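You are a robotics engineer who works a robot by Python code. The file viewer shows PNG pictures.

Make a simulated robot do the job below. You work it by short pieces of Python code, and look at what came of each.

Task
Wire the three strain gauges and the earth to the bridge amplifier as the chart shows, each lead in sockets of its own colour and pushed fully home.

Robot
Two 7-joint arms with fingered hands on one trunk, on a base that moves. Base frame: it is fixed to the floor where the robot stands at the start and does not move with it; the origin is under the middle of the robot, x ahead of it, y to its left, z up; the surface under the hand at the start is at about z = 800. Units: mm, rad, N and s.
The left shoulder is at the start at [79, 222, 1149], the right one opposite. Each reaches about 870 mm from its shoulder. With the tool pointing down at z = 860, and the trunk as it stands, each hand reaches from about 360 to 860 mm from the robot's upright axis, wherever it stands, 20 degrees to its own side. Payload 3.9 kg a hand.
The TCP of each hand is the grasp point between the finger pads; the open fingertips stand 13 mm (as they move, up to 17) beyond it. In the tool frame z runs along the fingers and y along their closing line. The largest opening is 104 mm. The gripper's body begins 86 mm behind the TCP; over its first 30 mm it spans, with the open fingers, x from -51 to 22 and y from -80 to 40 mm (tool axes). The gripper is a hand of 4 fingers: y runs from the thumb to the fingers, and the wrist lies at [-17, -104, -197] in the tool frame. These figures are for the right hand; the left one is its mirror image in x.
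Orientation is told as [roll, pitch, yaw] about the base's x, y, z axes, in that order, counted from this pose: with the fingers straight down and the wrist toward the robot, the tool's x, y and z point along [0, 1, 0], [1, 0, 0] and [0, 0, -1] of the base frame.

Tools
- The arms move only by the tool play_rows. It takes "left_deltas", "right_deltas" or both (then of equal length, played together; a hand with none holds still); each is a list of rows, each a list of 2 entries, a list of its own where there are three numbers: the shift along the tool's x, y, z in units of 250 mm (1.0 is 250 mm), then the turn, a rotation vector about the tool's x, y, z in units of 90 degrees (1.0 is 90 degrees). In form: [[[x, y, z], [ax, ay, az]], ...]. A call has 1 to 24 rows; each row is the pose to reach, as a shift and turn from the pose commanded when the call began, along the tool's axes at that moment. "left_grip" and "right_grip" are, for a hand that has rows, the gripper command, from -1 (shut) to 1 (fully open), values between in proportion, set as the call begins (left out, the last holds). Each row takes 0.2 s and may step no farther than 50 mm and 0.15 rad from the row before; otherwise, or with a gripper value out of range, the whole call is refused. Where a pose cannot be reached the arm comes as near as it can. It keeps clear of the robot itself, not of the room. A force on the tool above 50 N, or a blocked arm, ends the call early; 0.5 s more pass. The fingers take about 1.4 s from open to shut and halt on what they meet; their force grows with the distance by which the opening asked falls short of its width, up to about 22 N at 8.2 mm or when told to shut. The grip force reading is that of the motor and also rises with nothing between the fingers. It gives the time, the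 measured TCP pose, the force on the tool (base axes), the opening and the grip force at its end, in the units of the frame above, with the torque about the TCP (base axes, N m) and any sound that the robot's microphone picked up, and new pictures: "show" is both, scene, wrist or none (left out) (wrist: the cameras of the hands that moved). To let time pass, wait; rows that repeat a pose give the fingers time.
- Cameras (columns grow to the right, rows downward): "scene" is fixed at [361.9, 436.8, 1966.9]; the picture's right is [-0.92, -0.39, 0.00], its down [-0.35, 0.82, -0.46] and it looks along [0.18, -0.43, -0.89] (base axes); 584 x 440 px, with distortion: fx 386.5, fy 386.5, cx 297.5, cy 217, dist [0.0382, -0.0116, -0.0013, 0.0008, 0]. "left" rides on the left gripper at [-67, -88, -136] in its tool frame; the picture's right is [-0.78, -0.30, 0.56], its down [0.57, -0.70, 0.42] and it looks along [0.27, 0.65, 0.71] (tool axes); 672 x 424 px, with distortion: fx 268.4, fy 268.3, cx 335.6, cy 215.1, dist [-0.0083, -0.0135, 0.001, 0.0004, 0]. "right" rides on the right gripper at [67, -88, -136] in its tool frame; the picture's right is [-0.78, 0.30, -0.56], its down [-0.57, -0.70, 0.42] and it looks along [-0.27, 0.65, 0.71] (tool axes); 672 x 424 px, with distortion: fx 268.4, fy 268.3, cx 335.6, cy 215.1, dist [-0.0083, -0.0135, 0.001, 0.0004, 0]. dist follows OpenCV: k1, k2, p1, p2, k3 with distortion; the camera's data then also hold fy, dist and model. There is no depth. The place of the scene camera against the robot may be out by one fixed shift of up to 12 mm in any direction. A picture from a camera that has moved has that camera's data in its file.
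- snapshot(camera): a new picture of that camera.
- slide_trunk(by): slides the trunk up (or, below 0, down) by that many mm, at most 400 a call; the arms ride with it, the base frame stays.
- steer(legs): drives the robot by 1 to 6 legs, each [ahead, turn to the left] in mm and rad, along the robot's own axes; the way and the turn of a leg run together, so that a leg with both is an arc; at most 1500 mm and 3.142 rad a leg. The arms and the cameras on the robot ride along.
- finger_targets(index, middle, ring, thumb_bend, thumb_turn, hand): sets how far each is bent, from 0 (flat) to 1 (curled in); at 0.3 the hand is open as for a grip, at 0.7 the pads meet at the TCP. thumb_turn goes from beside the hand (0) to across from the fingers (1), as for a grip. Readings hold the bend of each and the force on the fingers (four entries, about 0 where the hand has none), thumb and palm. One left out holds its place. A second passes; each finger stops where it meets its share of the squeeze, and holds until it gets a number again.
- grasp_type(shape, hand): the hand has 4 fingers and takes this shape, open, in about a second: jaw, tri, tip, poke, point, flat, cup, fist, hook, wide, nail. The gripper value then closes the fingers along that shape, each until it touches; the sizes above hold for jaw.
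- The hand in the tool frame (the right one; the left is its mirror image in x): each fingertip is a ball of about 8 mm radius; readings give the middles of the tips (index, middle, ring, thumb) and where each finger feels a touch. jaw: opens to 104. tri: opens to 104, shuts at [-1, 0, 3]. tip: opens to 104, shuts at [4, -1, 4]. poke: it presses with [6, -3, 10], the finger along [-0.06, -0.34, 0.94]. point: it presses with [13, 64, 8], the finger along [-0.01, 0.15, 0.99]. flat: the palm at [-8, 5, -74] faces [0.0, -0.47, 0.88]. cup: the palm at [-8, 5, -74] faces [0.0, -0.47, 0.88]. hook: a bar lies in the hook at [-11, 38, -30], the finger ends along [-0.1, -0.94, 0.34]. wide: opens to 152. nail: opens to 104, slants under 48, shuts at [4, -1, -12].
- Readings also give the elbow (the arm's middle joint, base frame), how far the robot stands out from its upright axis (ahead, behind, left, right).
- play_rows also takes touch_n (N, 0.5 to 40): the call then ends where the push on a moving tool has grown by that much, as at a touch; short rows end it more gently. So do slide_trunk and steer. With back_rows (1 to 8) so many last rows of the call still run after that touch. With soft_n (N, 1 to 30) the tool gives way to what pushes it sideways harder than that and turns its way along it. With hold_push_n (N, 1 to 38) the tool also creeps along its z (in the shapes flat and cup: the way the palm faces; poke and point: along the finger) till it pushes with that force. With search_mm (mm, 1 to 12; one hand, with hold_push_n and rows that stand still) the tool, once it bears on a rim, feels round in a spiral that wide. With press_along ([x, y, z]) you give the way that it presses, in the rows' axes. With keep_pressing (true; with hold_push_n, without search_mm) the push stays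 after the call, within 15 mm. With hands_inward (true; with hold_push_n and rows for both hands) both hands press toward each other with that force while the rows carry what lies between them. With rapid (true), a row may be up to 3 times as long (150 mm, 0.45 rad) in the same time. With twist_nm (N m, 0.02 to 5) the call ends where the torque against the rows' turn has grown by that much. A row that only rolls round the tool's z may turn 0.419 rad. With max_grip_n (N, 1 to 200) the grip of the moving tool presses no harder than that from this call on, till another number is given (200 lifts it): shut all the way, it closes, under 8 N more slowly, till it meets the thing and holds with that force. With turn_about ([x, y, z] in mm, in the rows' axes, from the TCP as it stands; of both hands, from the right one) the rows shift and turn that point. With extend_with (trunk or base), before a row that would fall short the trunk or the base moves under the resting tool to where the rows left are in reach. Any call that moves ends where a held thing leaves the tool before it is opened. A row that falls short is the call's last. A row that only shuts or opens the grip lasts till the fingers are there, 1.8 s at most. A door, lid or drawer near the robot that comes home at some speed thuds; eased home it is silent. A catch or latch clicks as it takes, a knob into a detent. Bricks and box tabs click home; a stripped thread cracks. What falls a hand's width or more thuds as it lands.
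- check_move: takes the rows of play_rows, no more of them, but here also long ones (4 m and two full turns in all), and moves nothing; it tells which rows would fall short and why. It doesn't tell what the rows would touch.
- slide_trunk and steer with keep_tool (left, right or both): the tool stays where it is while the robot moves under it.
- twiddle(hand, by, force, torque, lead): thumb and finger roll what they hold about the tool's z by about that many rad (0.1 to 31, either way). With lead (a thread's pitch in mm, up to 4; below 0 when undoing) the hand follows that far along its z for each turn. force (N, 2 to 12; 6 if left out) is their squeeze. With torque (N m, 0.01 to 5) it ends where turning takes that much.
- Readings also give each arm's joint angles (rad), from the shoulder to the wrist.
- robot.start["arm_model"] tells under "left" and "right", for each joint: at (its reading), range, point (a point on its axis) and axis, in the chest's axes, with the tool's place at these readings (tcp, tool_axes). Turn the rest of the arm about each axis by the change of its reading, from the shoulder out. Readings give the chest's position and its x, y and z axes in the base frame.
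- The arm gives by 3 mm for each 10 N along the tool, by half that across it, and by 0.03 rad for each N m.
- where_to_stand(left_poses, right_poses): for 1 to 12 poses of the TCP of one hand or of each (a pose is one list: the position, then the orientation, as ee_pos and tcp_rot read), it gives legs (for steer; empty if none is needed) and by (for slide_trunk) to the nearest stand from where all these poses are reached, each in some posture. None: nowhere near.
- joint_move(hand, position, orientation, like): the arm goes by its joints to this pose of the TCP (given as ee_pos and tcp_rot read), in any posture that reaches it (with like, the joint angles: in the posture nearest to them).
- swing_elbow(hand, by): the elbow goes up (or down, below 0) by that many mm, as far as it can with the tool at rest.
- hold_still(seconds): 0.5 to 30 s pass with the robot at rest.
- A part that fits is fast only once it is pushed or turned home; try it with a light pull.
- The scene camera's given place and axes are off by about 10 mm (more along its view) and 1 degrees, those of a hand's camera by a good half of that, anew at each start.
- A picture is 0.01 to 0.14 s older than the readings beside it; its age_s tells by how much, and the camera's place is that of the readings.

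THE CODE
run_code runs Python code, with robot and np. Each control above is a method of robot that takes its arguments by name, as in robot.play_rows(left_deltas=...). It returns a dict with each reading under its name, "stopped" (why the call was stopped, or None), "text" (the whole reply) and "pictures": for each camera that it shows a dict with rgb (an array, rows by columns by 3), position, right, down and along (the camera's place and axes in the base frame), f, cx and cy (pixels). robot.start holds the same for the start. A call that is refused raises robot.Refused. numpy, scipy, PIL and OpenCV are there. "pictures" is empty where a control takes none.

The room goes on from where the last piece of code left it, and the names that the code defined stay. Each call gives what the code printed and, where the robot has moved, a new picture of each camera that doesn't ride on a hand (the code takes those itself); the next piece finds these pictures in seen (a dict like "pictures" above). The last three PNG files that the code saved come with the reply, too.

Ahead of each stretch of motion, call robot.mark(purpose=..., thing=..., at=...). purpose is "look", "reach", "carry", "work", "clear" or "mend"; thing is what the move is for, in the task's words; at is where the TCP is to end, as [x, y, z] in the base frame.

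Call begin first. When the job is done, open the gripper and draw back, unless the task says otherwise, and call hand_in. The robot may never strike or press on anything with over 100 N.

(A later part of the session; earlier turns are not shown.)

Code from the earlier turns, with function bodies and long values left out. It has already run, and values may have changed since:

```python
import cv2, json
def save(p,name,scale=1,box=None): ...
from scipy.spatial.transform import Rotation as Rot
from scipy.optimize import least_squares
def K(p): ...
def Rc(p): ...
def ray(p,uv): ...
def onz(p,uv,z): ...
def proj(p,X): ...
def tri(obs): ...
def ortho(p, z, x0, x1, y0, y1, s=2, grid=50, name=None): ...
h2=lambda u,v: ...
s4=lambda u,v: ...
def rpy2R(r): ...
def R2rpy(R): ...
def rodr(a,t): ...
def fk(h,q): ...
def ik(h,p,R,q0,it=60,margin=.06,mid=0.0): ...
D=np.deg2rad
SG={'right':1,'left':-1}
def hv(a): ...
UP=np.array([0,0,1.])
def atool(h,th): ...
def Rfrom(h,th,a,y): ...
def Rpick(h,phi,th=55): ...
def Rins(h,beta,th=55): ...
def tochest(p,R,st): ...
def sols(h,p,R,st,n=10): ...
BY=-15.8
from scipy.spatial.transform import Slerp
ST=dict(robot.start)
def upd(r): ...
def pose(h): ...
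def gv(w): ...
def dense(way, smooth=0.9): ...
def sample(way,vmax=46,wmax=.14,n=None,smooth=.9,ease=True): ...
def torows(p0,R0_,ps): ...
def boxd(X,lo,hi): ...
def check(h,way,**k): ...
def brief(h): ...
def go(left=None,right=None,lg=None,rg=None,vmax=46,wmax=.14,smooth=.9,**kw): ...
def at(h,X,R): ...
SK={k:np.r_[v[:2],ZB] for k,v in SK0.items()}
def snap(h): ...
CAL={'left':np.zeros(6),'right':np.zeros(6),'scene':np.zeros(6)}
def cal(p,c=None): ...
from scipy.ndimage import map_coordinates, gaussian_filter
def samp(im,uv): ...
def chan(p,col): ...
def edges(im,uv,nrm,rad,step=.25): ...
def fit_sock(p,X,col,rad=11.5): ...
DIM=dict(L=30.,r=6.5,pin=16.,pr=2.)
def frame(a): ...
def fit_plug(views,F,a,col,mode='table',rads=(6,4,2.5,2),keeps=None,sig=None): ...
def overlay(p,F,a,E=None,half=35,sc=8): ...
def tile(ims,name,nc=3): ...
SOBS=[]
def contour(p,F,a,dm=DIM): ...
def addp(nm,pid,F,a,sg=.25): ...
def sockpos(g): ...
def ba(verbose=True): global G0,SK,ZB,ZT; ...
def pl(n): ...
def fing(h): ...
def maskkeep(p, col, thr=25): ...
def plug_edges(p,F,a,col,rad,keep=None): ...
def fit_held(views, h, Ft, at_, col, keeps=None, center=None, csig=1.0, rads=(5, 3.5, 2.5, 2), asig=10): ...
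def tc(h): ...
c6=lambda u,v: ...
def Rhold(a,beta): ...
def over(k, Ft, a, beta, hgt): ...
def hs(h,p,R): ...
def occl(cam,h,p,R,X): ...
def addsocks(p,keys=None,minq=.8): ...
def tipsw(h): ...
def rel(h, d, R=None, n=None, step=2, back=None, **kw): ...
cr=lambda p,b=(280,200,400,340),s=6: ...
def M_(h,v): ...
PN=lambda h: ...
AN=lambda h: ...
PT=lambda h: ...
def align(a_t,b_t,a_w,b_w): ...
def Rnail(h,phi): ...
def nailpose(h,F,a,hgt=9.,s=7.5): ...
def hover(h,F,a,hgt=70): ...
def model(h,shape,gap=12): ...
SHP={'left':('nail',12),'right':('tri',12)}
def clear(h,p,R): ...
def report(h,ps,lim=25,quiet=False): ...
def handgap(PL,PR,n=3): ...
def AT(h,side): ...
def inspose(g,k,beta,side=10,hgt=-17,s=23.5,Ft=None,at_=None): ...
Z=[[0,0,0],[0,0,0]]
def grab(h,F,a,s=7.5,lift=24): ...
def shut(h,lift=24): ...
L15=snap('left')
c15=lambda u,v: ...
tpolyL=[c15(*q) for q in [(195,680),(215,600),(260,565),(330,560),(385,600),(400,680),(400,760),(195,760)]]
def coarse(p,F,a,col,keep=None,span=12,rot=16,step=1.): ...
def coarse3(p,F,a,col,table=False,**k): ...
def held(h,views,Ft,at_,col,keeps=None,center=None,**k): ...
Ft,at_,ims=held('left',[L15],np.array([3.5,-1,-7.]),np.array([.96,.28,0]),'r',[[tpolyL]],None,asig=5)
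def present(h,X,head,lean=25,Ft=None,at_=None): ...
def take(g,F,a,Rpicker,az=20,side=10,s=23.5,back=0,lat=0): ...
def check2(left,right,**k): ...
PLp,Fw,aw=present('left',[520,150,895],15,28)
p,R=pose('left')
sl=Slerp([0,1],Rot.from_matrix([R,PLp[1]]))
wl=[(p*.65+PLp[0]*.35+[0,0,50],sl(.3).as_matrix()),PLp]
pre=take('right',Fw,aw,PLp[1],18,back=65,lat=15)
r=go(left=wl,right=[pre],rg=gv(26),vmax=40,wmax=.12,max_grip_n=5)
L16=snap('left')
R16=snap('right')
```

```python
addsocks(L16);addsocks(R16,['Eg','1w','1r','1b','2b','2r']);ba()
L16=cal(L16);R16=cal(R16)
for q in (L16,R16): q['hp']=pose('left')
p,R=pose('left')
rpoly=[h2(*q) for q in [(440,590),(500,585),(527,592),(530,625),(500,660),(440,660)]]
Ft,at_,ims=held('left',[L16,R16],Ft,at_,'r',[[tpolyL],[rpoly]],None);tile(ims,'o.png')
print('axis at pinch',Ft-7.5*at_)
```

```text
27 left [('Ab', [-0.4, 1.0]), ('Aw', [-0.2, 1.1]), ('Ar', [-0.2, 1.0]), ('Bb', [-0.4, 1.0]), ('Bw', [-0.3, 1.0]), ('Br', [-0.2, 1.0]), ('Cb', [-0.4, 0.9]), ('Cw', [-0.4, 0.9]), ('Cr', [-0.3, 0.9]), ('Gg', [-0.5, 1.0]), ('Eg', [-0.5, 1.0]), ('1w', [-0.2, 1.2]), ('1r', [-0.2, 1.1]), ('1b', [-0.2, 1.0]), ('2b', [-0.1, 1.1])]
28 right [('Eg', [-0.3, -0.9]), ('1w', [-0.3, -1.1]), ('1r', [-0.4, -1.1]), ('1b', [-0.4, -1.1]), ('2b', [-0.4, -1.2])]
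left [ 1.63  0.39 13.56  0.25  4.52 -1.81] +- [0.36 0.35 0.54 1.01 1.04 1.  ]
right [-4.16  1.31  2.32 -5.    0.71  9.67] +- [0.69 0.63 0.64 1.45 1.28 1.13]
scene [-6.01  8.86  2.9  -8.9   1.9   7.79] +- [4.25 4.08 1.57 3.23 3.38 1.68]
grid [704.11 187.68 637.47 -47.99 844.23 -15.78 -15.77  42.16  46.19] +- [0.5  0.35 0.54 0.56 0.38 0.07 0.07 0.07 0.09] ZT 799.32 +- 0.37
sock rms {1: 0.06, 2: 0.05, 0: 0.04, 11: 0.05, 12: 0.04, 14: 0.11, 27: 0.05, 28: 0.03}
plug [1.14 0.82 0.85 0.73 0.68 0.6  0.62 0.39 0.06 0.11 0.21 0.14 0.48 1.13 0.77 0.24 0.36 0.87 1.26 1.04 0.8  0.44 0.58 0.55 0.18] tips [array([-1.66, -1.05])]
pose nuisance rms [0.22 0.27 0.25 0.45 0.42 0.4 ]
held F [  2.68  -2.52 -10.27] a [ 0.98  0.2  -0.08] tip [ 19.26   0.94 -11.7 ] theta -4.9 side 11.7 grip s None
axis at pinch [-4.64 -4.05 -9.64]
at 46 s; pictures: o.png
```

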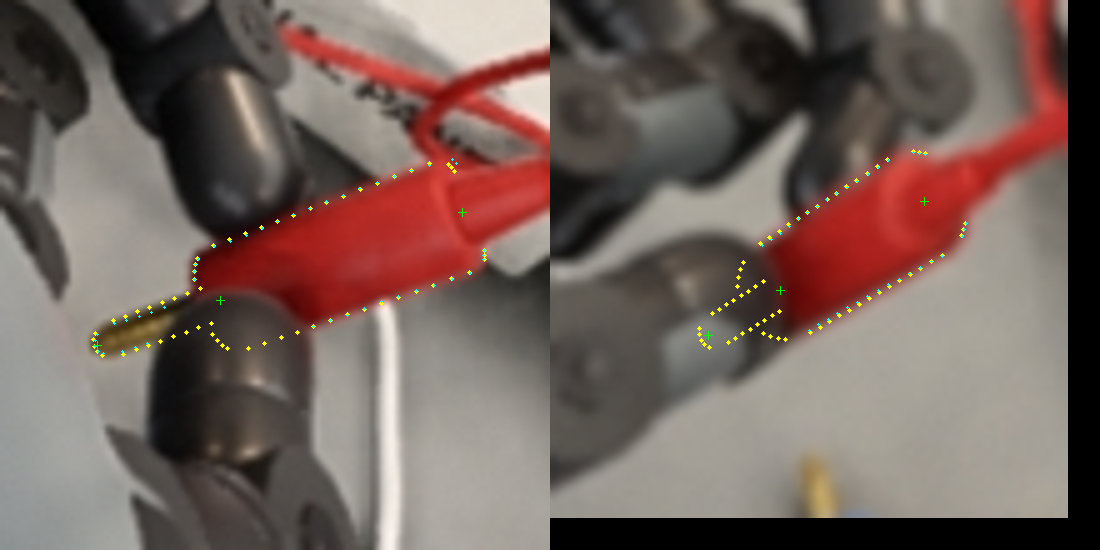

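```python
PLc=pose('left');Fw=PLc[0]+PLc[1]@Ft;aw=PLc[1]@at_
SHP['left']=('nail',6);SHP['right']=('tri',25)
for az in (20,35,50): print(az,handgap(PLc,take('right',Fw,aw,PLc[1],az)))
T=take('right',Fw,aw,PLc[1],38);way=[take('right',Fw,aw,PLc[1],38,back=22,lat=3),T];check('right',way,vmax=22,smooth=.5)
robot.mark(purpose='reach',thing='red lead, first plug (from the left hand)',at=T[0].tolist())
r=go(right=way,vmax=22,smooth=.5);fing('left');fing('right')
L17=snap('left');R17=snap('right')
for q in (L17,R17): q['hp']=pose('left')
tile([cr(L17,(270,170,450,350),5),cr(R17,(240,190,420,370),5)],'l.png')
```

```text
20 [(-0.9, 'tip_', 'tn1'), (1.8, 'tip_', 'ttip'), (3.6, 'itip', 'mn')]
35 [(2.5, 'itip', 'mn'), (3.5, 'itip', 'mtip'), (5.1, 'tip_', 'tn1')]
50 [(2.8, 'itip', 'mn'), (3.7, 'itip', 'mtip'), (7.3, 'idip', 'mn')]
right 5 rows {}
every row is in reach
right fingertips at the last pose, as now bent (base frame): [[525.0, 158.0, 930.0], [541.0, 149.0, 922.0], [542.0, 87.0, 945.0], [505.0, 128.0, 908.0]]
right t 48.7 stop: None p [517.9, 139.0, 920.7] F [1.0, -0.7, -0.1] T [-0.03, 0.02, 0.03] gap 25.6 grip 0.1 ff [0.1, 0.1, 0.0, 0.0, 0.1, 0.1] q [1.724, 0.747, -1.939, 1.609, -1.936, -0.244, -2.04]
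   err [-2.33 -0.46 -0.05] [0.1  0.22 0.09]
left bend [0.75, 1.0, 1.0, 0.5, 1.0] ff [4.4, 0.1, 0.0, 0.1, 4.6, 0.1] tips [-7.8, 6.4, -11.8] [0.1, -14.9, -13.0] touch [[-4.1, 2.6, -6.3], None, None, [-0.9, -8.5, -9.5]] gap 5.0 F [-0.77, -0.06, 3.1]
right bend [0.6, 0.6, 0.95, 0.61, 1.0] ff [0.1, 0.1, 0.0, 0.0, 0.1, 0.1] tips [8.9, 21.3, 4.1] [-0.3, -21.9, 2.2] touch None gap 25.6 F [-0.01, 0.1, -0.19]
at 49 s; pictures: scene, l.png
```

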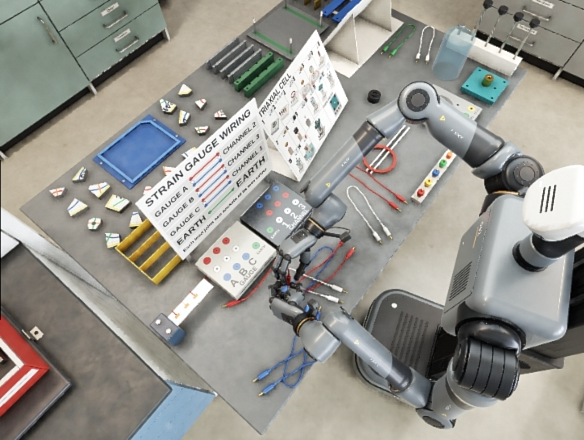

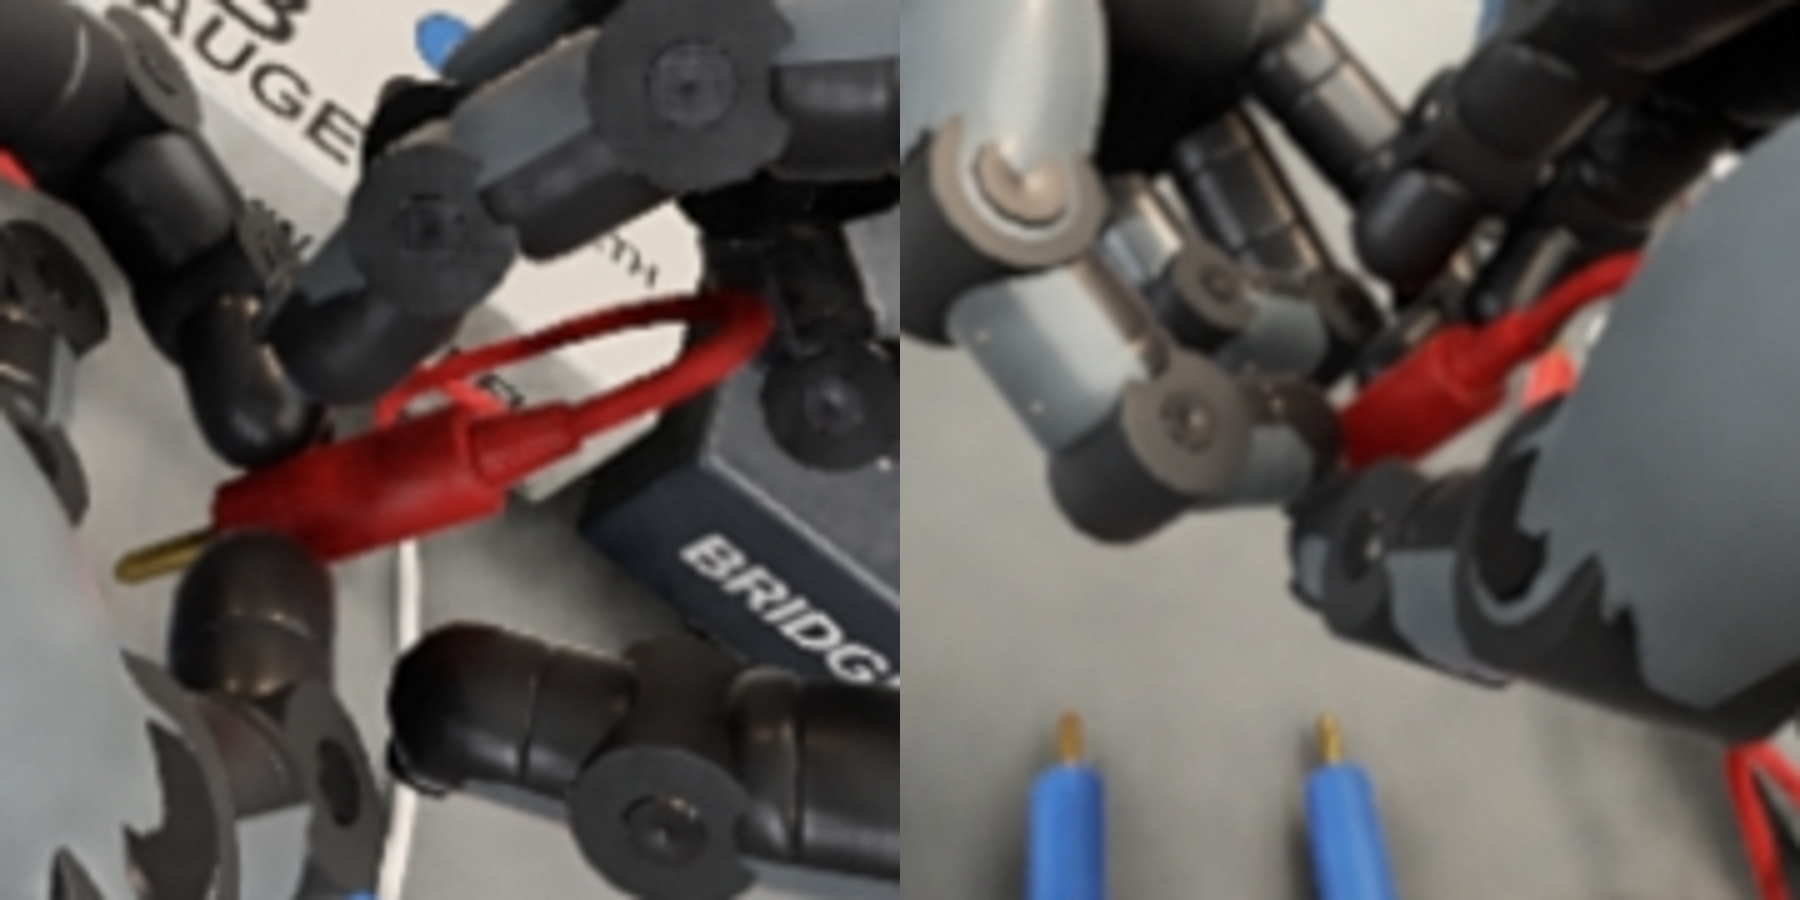

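```python
c17=lambda u,v:((u-900+.5)/5-.5+240,(v+.5)/5-.5+190)
rp=[c17(*q) for q in [(1250,380),(1335,400),(1345,460),(1420,462),(1500,440),(1540,400),(1560,600),(1250,600)]]
Ft,at_,ims=held('left',[L17,R17],Ft,at_,'r',[[tpolyL],[rp]],None);tile(ims,'o.png')
PLc=pose('left');Fw=PLc[0]+PLc[1]@Ft;aw=PLc[1]@at_
p,R=pose('right');F2=R.T@(Fw-p);a2=R.T@aw;s=(F2[2]-4)/a2[2];print('in right hand',F2,a2,'at tips',F2-s*a2,s)
d=R@(F2-23.5*a2-PT('right'));print(d)
rel('right',d,n=2)
r=upd(robot.play_rows(right_deltas=[Z],right_grip=-1,max_grip_n=12));brief('right');fing('right');fing('left');print(ST['right_fingertips'])
L18=snap('left');R18=snap('right')
tile([cr(L18,(270,170,450,350),5),cr(R18,(240,190,420,370),5)],'l.png')
```

```text
held F [ 3.04 -3.01 -9.02] a [ 0.97  0.23 -0.08] tip [ 19.52   0.96 -10.33] theta -4.5 side 13.5 grip s None
in right hand [-3.84 -1.71 27.43] [-0.03 -0.15  0.99] at tips [-3.14  1.9   4.  ] 23.717290549752317
[ 1.44 -0.2  -0.6 ]
right t 49.8 stop: None p [521.2, 139.4, 919.5] F [0.6, 0.2, 0.5] T [0.0, -0.01, 0.03] gap 25.6 grip 0.1 ff [0.0, 0.1, 0.0, 0.0, 0.0, 0.1] q [1.726, 0.742, -1.944, 1.602, -1.941, -0.25, -2.032]
right t 51.6 stop: None p [521.3, 139.4, 919.3] F [-0.6, 0.1, 0.0] T [0.03, -0.01, 0.02] gap 2.1 grip 8.4 ff [2.0, 3.3, 0.0, 0.0, 5.6, 0.1] q [1.724, 0.742, -1.943, 1.6, -1.941, -0.25, -2.032]
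right bend [0.69, 0.67, 0.96, 0.69, 1.0] ff [2.0, 3.3, 0.0, 0.0, 5.6, 0.1] tips [7.1, 7.6, 4.1] [-0.3, -10.0, 3.5] touch [[2.1, 4.8, 3.9], [-8.3, 7.0, 3.4], None, [-1.9, -3.3, 3.9]] gap 2.1 F [-0.22, -0.33, 0.39]
left bend [0.75, 1.0, 1.0, 0.5, 1.0] ff [4.8, 0.1, 0.1, 0.0, 4.0, 0.0] tips [-8.1, 8.1, -11.0] [-1.2, -13.6, -13.4] touch [[-5.2, 1.2, -7.3], None, None, [-1.8, -7.3, -9.7]] gap 5.2 F [-0.28, 0.37, -0.63]
[[7.1, 7.6, 4.1], [-11.3, 10.9, 4.5], [-29.2, -6.9, -55.3], [-0.3, -10.0, 3.5]]
at 53 s; pictures: scene, o.png, l.png
```

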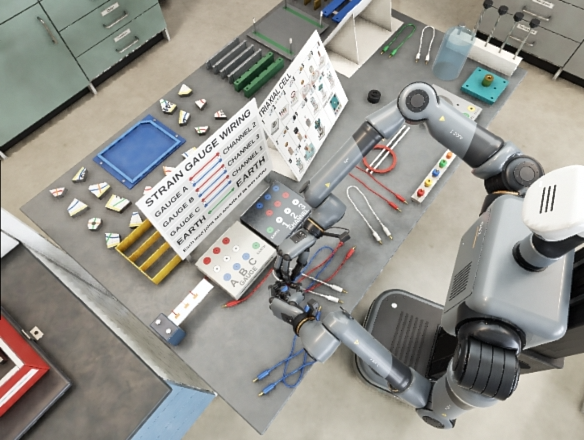

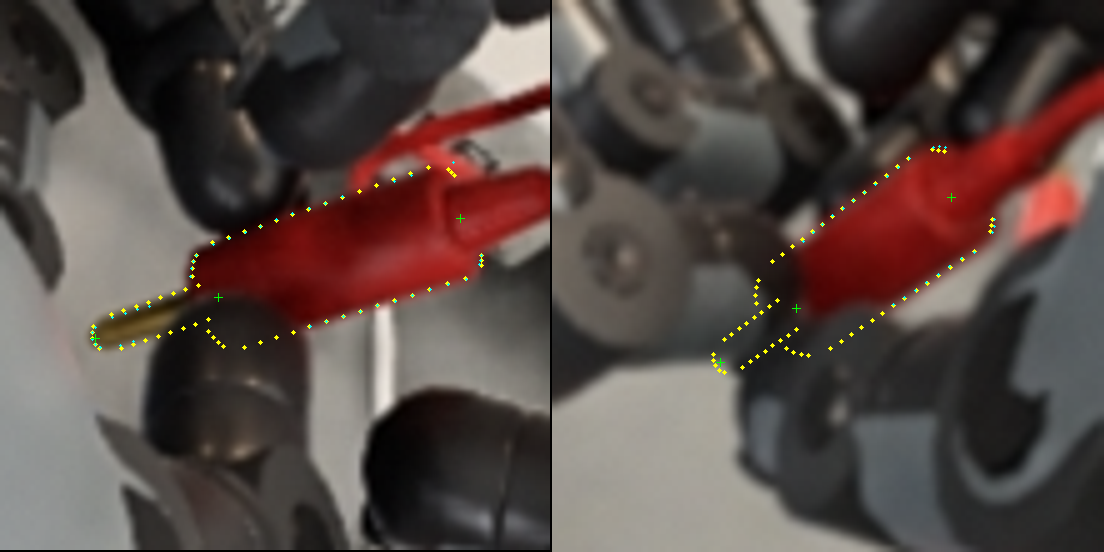

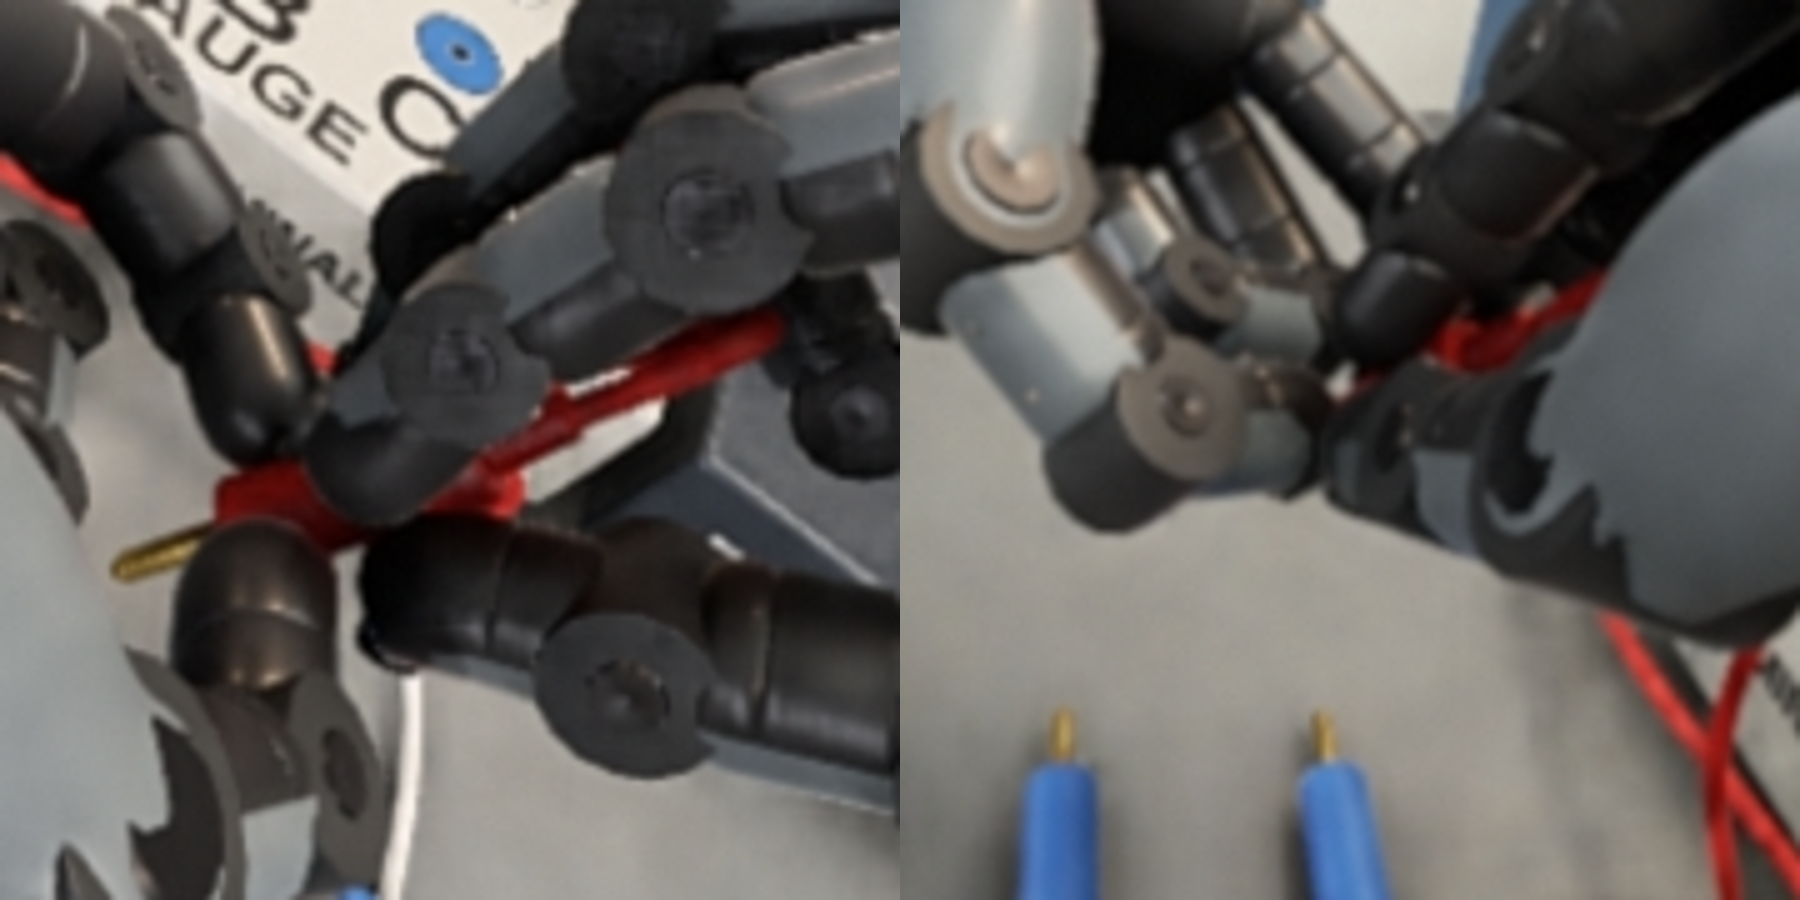

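```python
robot.mark(purpose='clear',thing='red lead, first plug',at=(pose('left')[0]-35*pose('left')[1][:,2]).tolist())
r=upd(robot.play_rows(left_deltas=[Z],left_grip=gv(24)));fing('left');fing('right')
p,R=pose('left');r=rel('left',-32*R[:,2]+6*aw,n=3);fing('right');print(ST['right_fingertips'])
L19=snap('left');R19=snap('right')
for q in (L19,R19): q['hp']=pose('right')
tile([cr(L19,(290,190,470,370),5),cr(R19,(240,190,420,370),5)],'l.png')
```

```text
left bend [0.71, 0.93, 0.95, 0.5, 1.0] ff [0.1, 0.0, 0.0, 0.1, 0.1, 0.0] tips [-8.5, 18.9, -11.3] [-0.7, -21.7, -13.6] touch [[-5.2, 1.2, -7.3], None, None, [-1.8, -7.3, -9.7]] gap 25.1 F [0.42, 0.46, 0.12]
right bend [0.7, 0.67, 1.0, 0.7, 1.0] ff [4.6, 8.4, 0.1, 0.1, 10.9, 0.0] tips [7.1, 6.9, 3.9] [0.0, -9.5, 3.8] touch [[2.1, 4.7, 4.1], [-7.5, 7.0, 4.3], None, [-2.0, -3.6, 4.3]] gap 1.5 F [-0.17, -0.4, 0.01]
left t 55.7 stop: None p [514.6, 175.7, 905.4] F [1.5, -0.2, 0.4] T [0.0, -0.02, -0.03] gap 24.2 grip 0.1 ff [0.1, 0.0, 0.0, 0.0, 0.0, 0.0] q [-0.168, 0.255, -0.003, 2.328, 0.674, -1.168, 1.091]
right bend [0.7, 0.67, 1.0, 0.7, 1.0] ff [4.6, 8.5, 0.0, 0.0, 10.8, 0.0] tips [7.1, 6.9, 3.9] [0.0, -9.5, 3.8] touch [[1.8, 5.9, 3.9], [-7.5, 7.2, 4.2], None, [-1.7, -2.8, 3.1]] gap 1.5 F [-0.17, -0.4, 0.01]
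[[7.1, 6.9, 3.9], [-11.3, 10.9, 4.5], [-30.4, -3.7, -64.8], [0.0, -9.5, 3.8]]
at 56 s; pictures: scene, l.png
```

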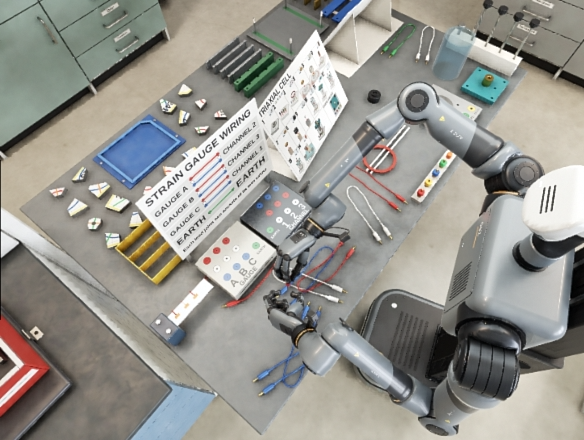

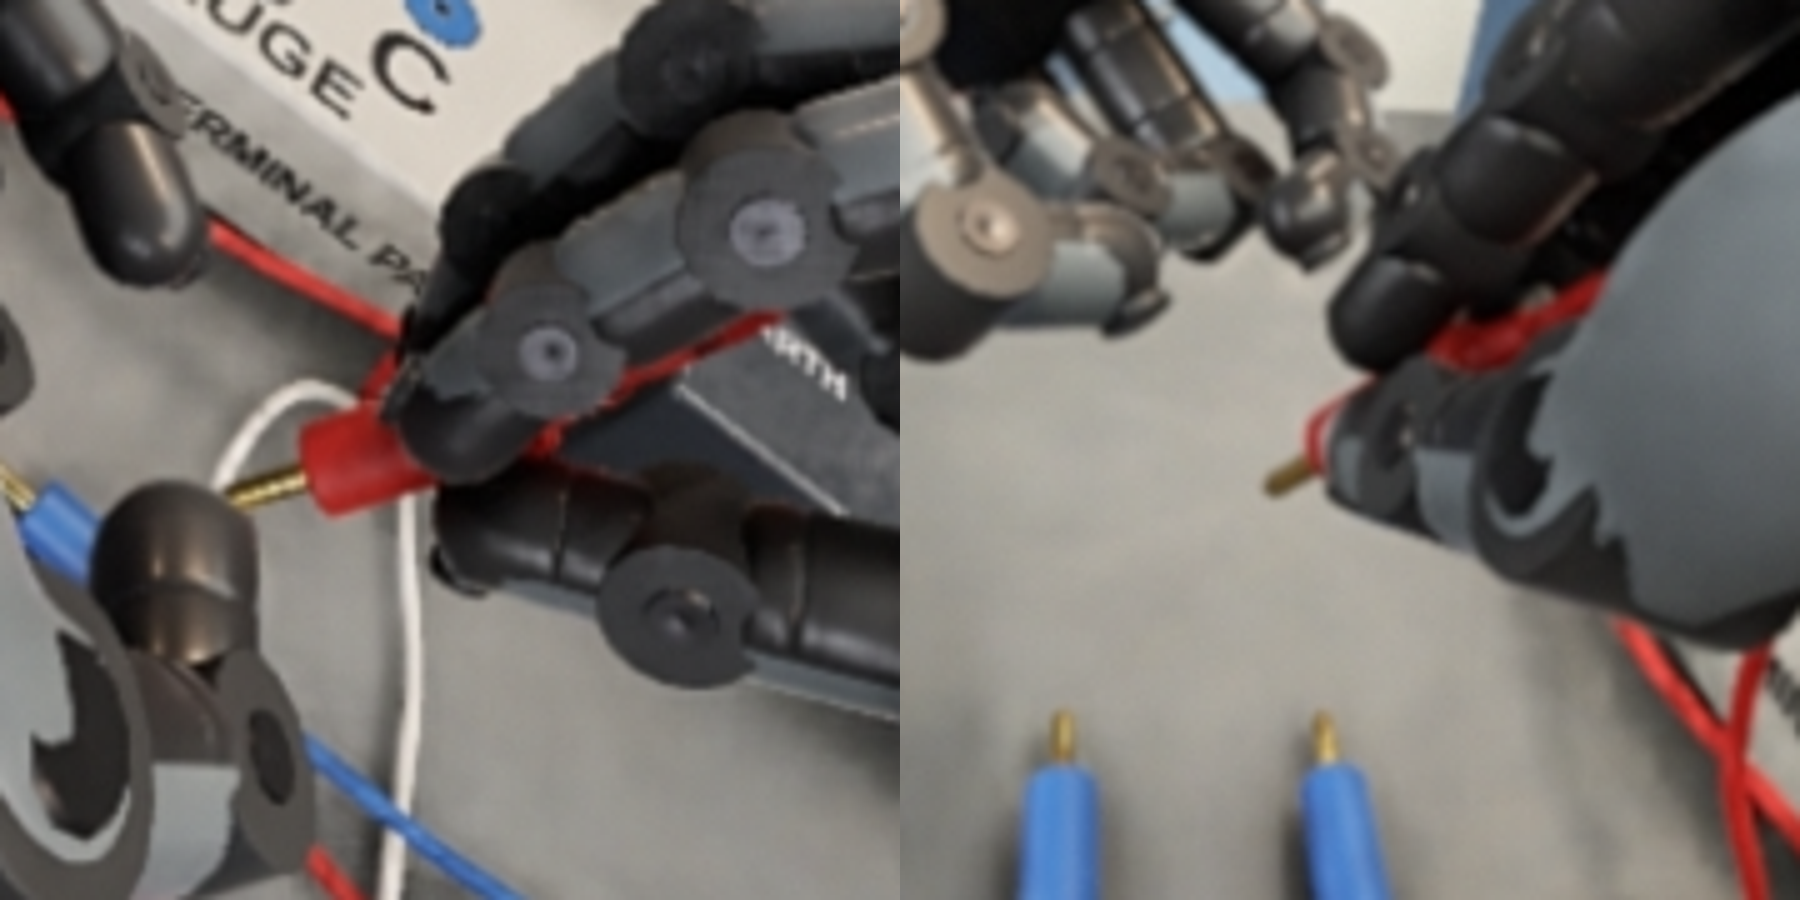

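```python
cR=lambda u,v:((u-900+.5)/5-.5+240,(v+.5)/5-.5+190)
cL=lambda u,v:((u+.5)/5-.5+290,(v+.5)/5-.5+190)
tpR=[cR(*q) for q in [(1322,480),(1328,420),(1350,392),(1330,330),(1340,250),(1700,200),(1700,700),(1340,520)]]
m1=[cL(*q) for q in [(385,380),(700,300),(700,600),(435,560),(435,480),(395,440)]];m2=[cL(*q) for q in [(90,500),(150,475),(220,488),(255,530),(255,620),(90,620)]]
CT=np.array([-2.2,2.3,4.])
Ft2,at2,ims=held('right',[L19,R19],F2+[1.4,0,0],a2,'r',[[m1,m2],[tpR]],CT,csig=1.);tile(ims,'o.png')
def ik_path(h,ps,st=(0,0,0,1146)):
    q=np.array(ST[h+'_joint angles']);out=[]
    for p,R in ps: q,e,P=ik(h,*tochest(p,R,st),q);out.append(np.r_[q,e])
    return np.array(out)
SHP['right']=('tri',10)
for b in (0,20,40,60):
    T=inspose('right','1r',b,hgt=15,Ft=Ft2,at_=at2);p,R=pose('right')
    way=[((p+T[0])/2+[0,0,25],Slerp([0,1],Rot.from_matrix([R,T[1]]))(.5).as_matrix()),T];ps=sample([pose('right')]+way);o=ik_path('right',ps);print(b,o[-1],o[:,5])
y=pose('right')[1][:,1];print(np.rad2deg(np.arctan2(y[1],y[0]))-BY)
```

```text
held F [-0.69 -2.76 26.84] a [ 0.05 -0.16  0.99] tip [ 0.08 -5.43 43.61] theta 87.4 side -9.0 grip s 23.4
0 [ 1.46  0.71 -1.38  1.39 -2.33  1.28 -1.74  0.  ] [-0.16  0.12  0.4   0.56  0.71  0.84  0.96  1.08  1.18  1.25  1.28]
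20 [ 1.69  0.82 -1.74  1.45 -2.09  0.83 -1.9   0.  ] [-0.18 -0.02  0.2   0.36  0.49  0.61  0.72  0.79  0.83]
40 [ 2.04  0.69 -2.41  1.41 -1.37  0.15 -2.42  0.  ] [-0.21 -0.15 -0.11 -0.08 -0.07 -0.01  0.13  0.15]
60 [ 2.12  0.55 -2.51  1.37 -2.56 -0.22 -1.29  0.03] [-0.25 -0.26 -0.28 -0.29 -0.29 -0.24 -0.22]
59.058313532377156
at 56 s; pictures: o.png
```

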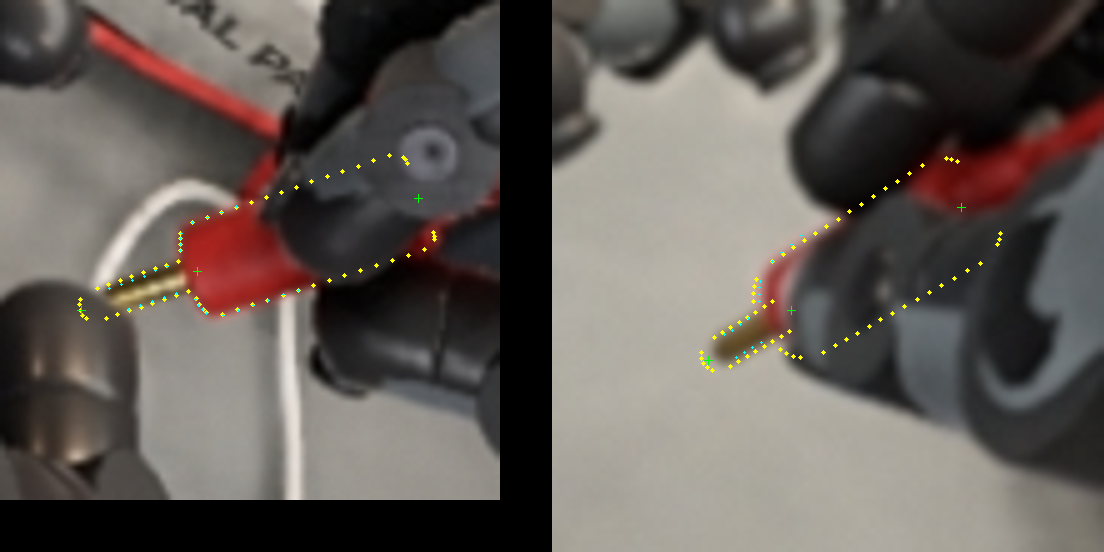

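```python
T=inspose('right','1r',15,hgt=10,Ft=Ft2,at_=at2);p,R=pose('right');sl=Slerp([0,1],Rot.from_matrix([R,T[1]]))
way=[((p+T[0])/2+[-10,-10,22],sl(.6).as_matrix()),(T[0]+[0,0,22],T[1]),T];check('right',way,vmax=40)
robot.mark(purpose='carry',thing='red lead, first plug',at=(T[0]-[0,0,26]).tolist())
r=go(right=way,vmax=40,smooth=.6);fing('right')
L20=snap('left');R20=snap('right');S20=snap('scene')
for q in (L20,R20): q['hp']=pose('right')
save(L20,'l.png',2);save(R20,'r.png',2)
def zoom(p,X,half=30,s=10,marks=()):
    c=proj(p,X);x0,y0=int(c[0]-half),int(c[1]-half);im=cr(p,(x0,y0,x0+2*half,y0+2*half),s)
    for Y in marks: cv2.drawMarker(im,tuple(((proj(p,Y)-[x0,y0]+.5)*s-.5).round().astype(int).tolist()),(0,255,0),0,10,1)
    return im
p,R=pose('right');tip=p+R@(Ft2+17*at2)
tile([zoom(q,tip,30,10,[tip,SK['1r']]) for q in (L20,R20)],'o.png')
```

```text
right 10 rows {}
every row is in reach
right fingertips at the last pose, as now bent (base frame): [[684.0, -52.0, 896.0], [687.0, -70.0, 897.0], [661.0, -85.0, 964.0], [667.0, -58.0, 894.0]]
right t 58.2 stop: None p [675.5, -58.0, 896.8] F [0.4, 0.1, -0.4] T [0.01, 0.04, 0.0] gap 1.5 grip 11.5 ff [5.1, 9.3, 0.0, 0.0, 10.5, 0.0] q [1.525, 0.812, -1.517, 1.457, -2.231, 1.011, -1.892]
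   err [-1.09 -0.48 -1.31] [-0.14  0.05 -0.14]
right bend [0.7, 0.67, 1.0, 0.7, 1.0] ff [5.1, 9.3, 0.0, 0.0, 10.5, 0.0] tips [7.1, 6.9, 3.9] [-0.1, -7.7, 2.7] touch [[1.5, 5.0, 4.4], [-7.4, 6.5, 3.7], None, [-1.9, -3.4, 3.5]] gap 1.5 F [-0.17, -0.4, 0.01]
at 58 s; pictures: scene, l.png, r.png, o.png
```

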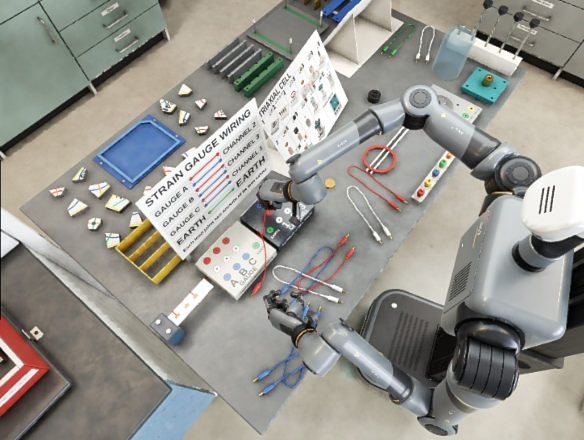

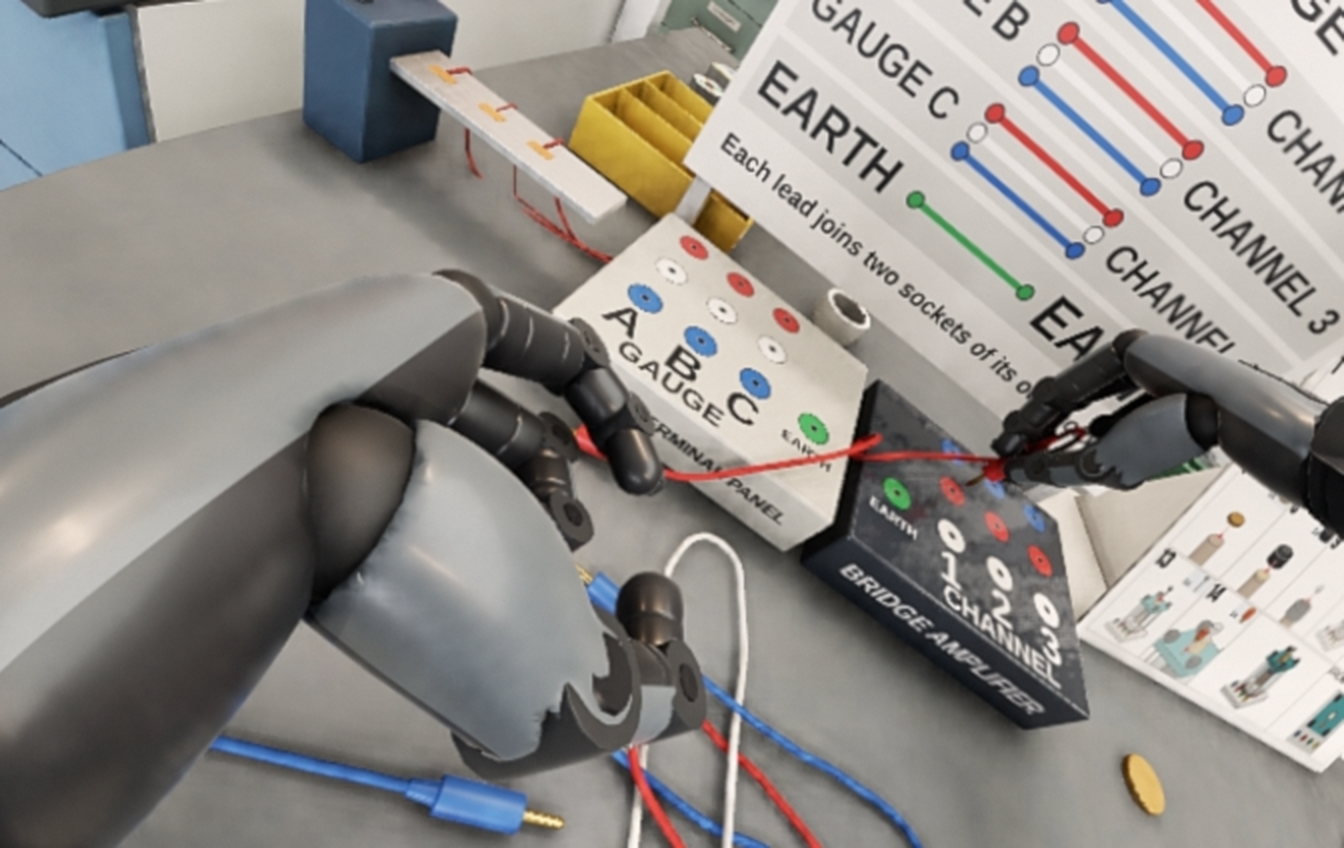

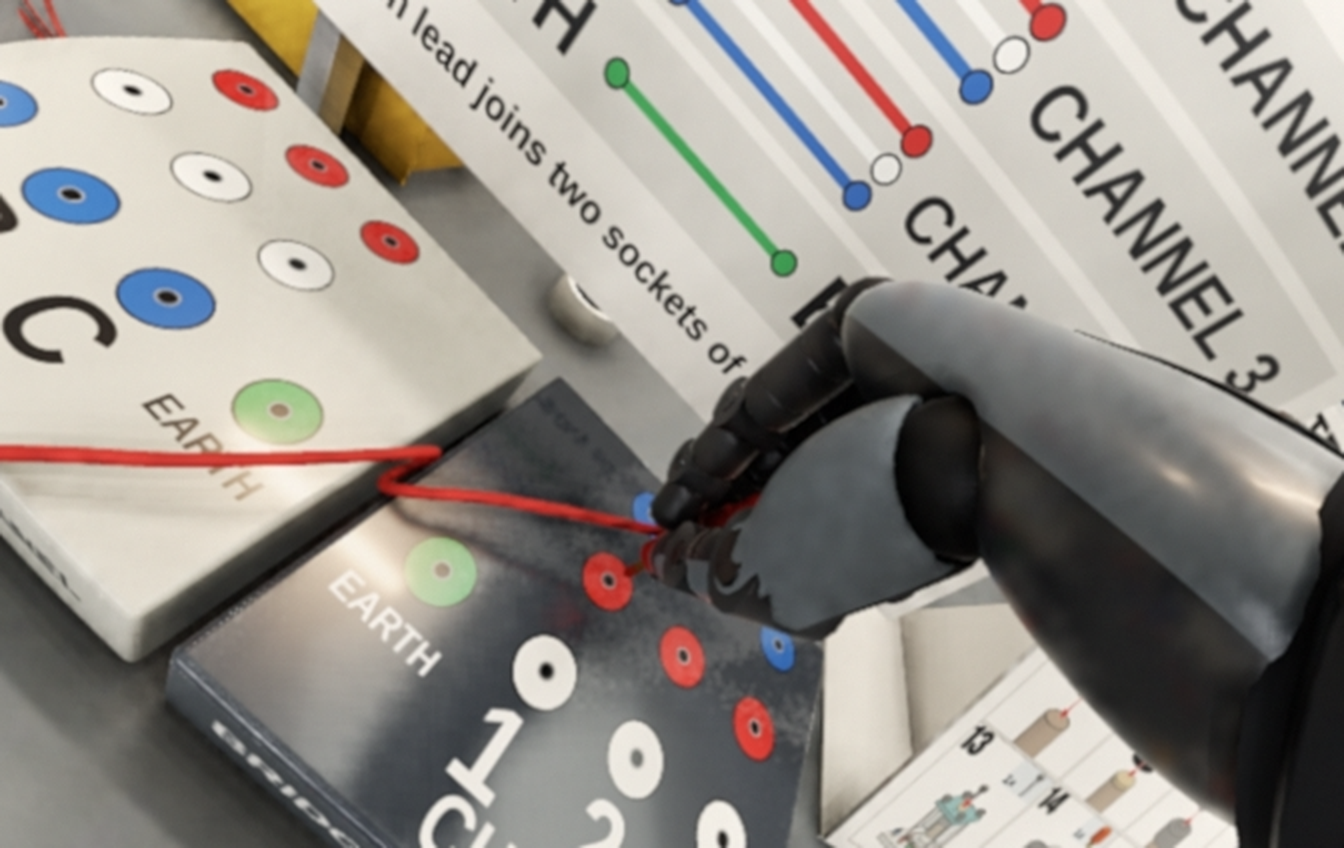

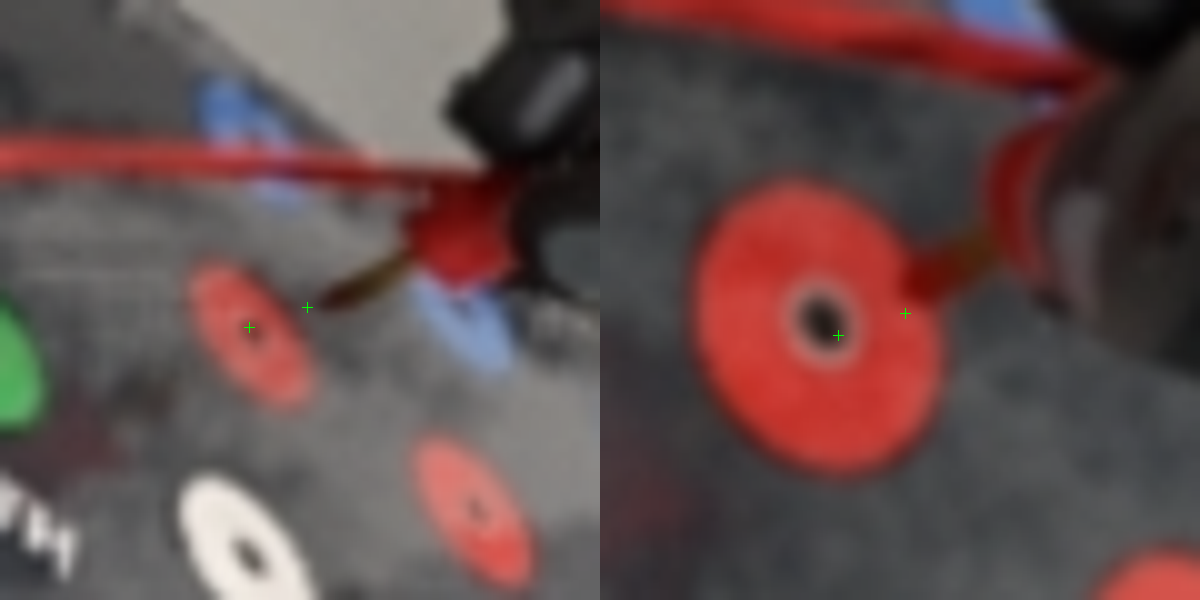

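```python
addsocks(L20);addsocks(R20);ba()
def tie(p,verbose=False):
    # refine this picture's camera on the sockets it shows
    p=cal(p);ob=[(k,u) for pid,k,u in SOBS if pid==p['id']]
    if not ob:
        n=len(SOBS);addsocks(p);ob=[(k,u) for pid,k,u in SOBS[n:]]
    if not ob: return p
    X=np.array([SK[k] for k,_ in ob]);uv=np.array([u for _,u in ob]);c=CAL[p['cam']]
    s=least_squares(lambda x:np.r_[((proj(cal(p,c+x),X)-uv)/.12).ravel(),x/[.7,.7,.7,2,2,2]],np.zeros(6),loss='cauchy',f_scale=2)
    if verbose: print('tie',p['id'],len(ob),s.x)
    return cal(p,c+s.x)
L20t,R20t=tie(L20,True),tie(R20,True)
p,R=pose('right');tip=p+R@(Ft2+17*at2)
def unz(p,X,u,v,half=30,s=10): c=proj(p,X);return np.array([(u+.5)/s-.5+int(c[0]-half),(v+.5)/s-.5+int(c[1]-half)])
uL=unz(L20,tip,333,299);uR=unz(R20,tip,318,279)
X,e=tri([(L20t,uL),(R20t,uR)]);print(X,e,X-SK['1r'],R.T@(X-p))
uL2=unz(L20,tip,405,262);uR2=unz(R20,tip,385,243)
def linefit(obs,X0):
    # 3D line from 2D axis points in two views
    N=[np.cross(ray(p,u0),ray(p,u1)) for p,u0,u1 in obs];a=np.cross(*N);a/=np.linalg.norm(a);return -a*np.sign(a[2])
print(linefit([(L20t,uL,uL2),(R20t,uR,uR2)],X), (X-(p+R@CT))/np.linalg.norm(X-(p+R@CT)))
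```

```text
35 left [('Ab', [0.2, 1.0]), ('Aw', [0.1, 1.0]), ('Ar', [-0.0, 0.9]), ('Bb', [0.1, 0.9]), ('Bw', [0.0, 0.9]), ('Br', [0.0, 0.8]), ('Cb', [0.1, 0.9]), ('Cw', [0.0, 0.9]), ('Cr', [-0.0, 0.7]), ('Gg', [0.1, 0.8]), ('Eg', [0.2, 0.9]), ('1w', [0.2, 0.8]), ('1r', [0.2, 0.7]), ('2w', [0.2, 0.7]), ('2r', [0.1, 0.7]), ('3w', [0.3, 0.7]), ('3r', [0.2, 0.6]), ('3b', [0.2, 0.5])]
36 right [('Aw', [-2.5, -1.1]), ('Ar', [-2.3, -1.2]), ('Bb', [-2.7, -1.0]), ('Bw', [-2.5, -1.2]), ('Br', [-2.2, -1.2]), ('Cb', [-2.7, -1.1]), ('Cw', [-2.4, -1.2]), ('Cr', [-2.1, -1.2]), ('Gg', [-2.4, -1.1]), ('Eg', [-1.9, -1.1]), ('1w', [-2.0, -1.2]), ('1r', [-1.7, -1.1]), ('2w', [-1.8, -1.3]), ('2r', [-1.6, -1.2]), ('3r', [-1.7, -1.3])]
left [ 1.82  0.14 13.69  0.05  4.36 -1.96] +- [0.33 0.31 0.52 0.85 0.94 0.9 ]
right [-3.34  1.54  2.66 -5.64  0.36  9.52] +- [0.53 0.47 0.55 1.11 1.07 0.97]
scene [-6.69  8.81  2.8  -8.65  2.37  7.03] +- [4.24 4.06 1.37 3.2  3.37 1.59]
grid [704.23 187.44 637.74 -48.4  844.01 -15.74 -15.73  42.17  46.19] +- [0.46 0.32 0.48 0.45 0.35 0.06 0.06 0.05 0.07] ZT 799.17 +- 0.35
sock rms {1: 0.07, 2: 0.04, 0: 0.04, 11: 0.05, 12: 0.04, 14: 0.11, 27: 0.06, 28: 0.03, 35: 0.05, 36: 0.05}
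plug [1.12 0.83 0.81 0.74 0.67 0.58 0.6  0.4  0.08 0.14 0.2  0.12 0.45 1.13 0.78 0.25 0.39 0.84 1.26 1.08 0.82 0.48 0.61 0.55 0.21] tips [array([-1.83, -0.81])]
pose nuisance rms [0.28 0.28 0.27 0.76 0.64 0.54]
tie 35 18 [-0.05 -0.53  0.01  0.99 -0.32  0.74]
tie 36 15 [ 0.56  0.27  0.09 -1.66  1.09  0.74]
[677.39 -60.23 856.76] [np.float64(0.014203264104084921), np.float64(0.026646097908191495)] [-0.94 -0.4  12.75] [-0.29 -4.36 39.91]
[-0.04  0.07 -1.  ] [-0.03  0.01 -1.  ]
at 58 s; pictures: none, as the robot has not moved
```

```python
z0=pose('right')[0][2];tipz0=11.0
rel('right',[1.0,.4,-6],n=2)
r=rel('right',[0,0,-14],step=2,touch_n=3);fing('right');print('tip height',tipz0+pose('right')[0][2]-z0)
L21=snap('left');R21=snap('right')
tile([zoom(q,SK['1r']+[0,0,8],30,10,[SK['1r']]) for q in (tie(L21),tie(R21))],'o.png')
```

```text
right t 59.0 stop: None p [676.7, -57.6, 890.4] F [-0.2, 0.7, -0.1] T [0.0, -0.02, 0.02] gap 1.5 grip 11.7 ff [5.2, 9.1, 0.0, 0.0, 10.5, 0.0] q [1.518, 0.803, -1.52, 1.447, -2.238, 1.002, -1.888]
right t 61.1 stop: stopped in row 7 (right hand): the force on the tool changed by as much as was asked; the commanded pose now lies on the row's line, as far along as the tool got p [677.4, -57.2, 882.0] F [0.5, 0.9, -0.3] T [0.0, 0.01, -0.04] gap 1.5 grip 12.3 ff [5.6, 9.2, 0.0, 0.1, 11.2, 0.0] q [1.504, 0.792, -1.527, 1.438, -2.255, 0.991, -1.876]
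right bend [0.7, 0.67, 1.0, 0.7, 1.0] ff [5.6, 9.2, 0.0, 0.1, 11.2, 0.0] tips [7.1, 6.9, 3.9] [0.3, -7.6, 3.4] touch [[2.7, 5.2, 4.5], [-8.5, 6.4, 3.3], None, [-1.9, -2.9, 3.9]] gap 1.5 F [-0.17, -0.4, 0.01]
tip height -3.7999999999999545
38 left [('Ab', [0.2, 0.8]), ('Aw', [0.1, 0.8]), ('Ar', [0.0, 0.7]), ('Bb', [0.1, 0.7]), ('Bw', [0.0, 0.7]), ('Br', [-0.0, 0.7]), ('Cb', [0.1, 0.7]), ('Cw', [0.0, 0.7]), ('Cr', [-0.0, 0.6]), ('Gg', [0.1, 0.7]), ('Eg', [0.1, 0.7]), ('1w', [0.1, 0.6]), ('1r', [0.2, 0.6]), ('2w', [0.2, 0.6]), ('2r', [0.1, 0.6]), ('3w', [0.3, 0.6]), ('3r', [0.2, 0.5]), ('3b', [0.2, 0.5])]
39 right [('Aw', [0.0, 2.1]), ('Ar', [-0.1, 1.6]), ('Bb', [0.4, 2.6]), ('Bw', [0.2, 2.0]), ('Br', [0.1, 1.5]), ('Cb', [0.7, 2.5]), ('Cw', [0.3, 1.9]), ('Cr', [0.2, 1.4]), ('Gg', [0.9, 2.3]), ('Eg', [1.0, 1.7]), ('1w', [0.8, 1.2]), ('1r', [0.5, 1.0]), ('2w', [0.8, 1.0]), ('2r', [0.5, 0.8]), ('3r', [0.4, 0.5])]
at 61 s; pictures: scene, o.png
```

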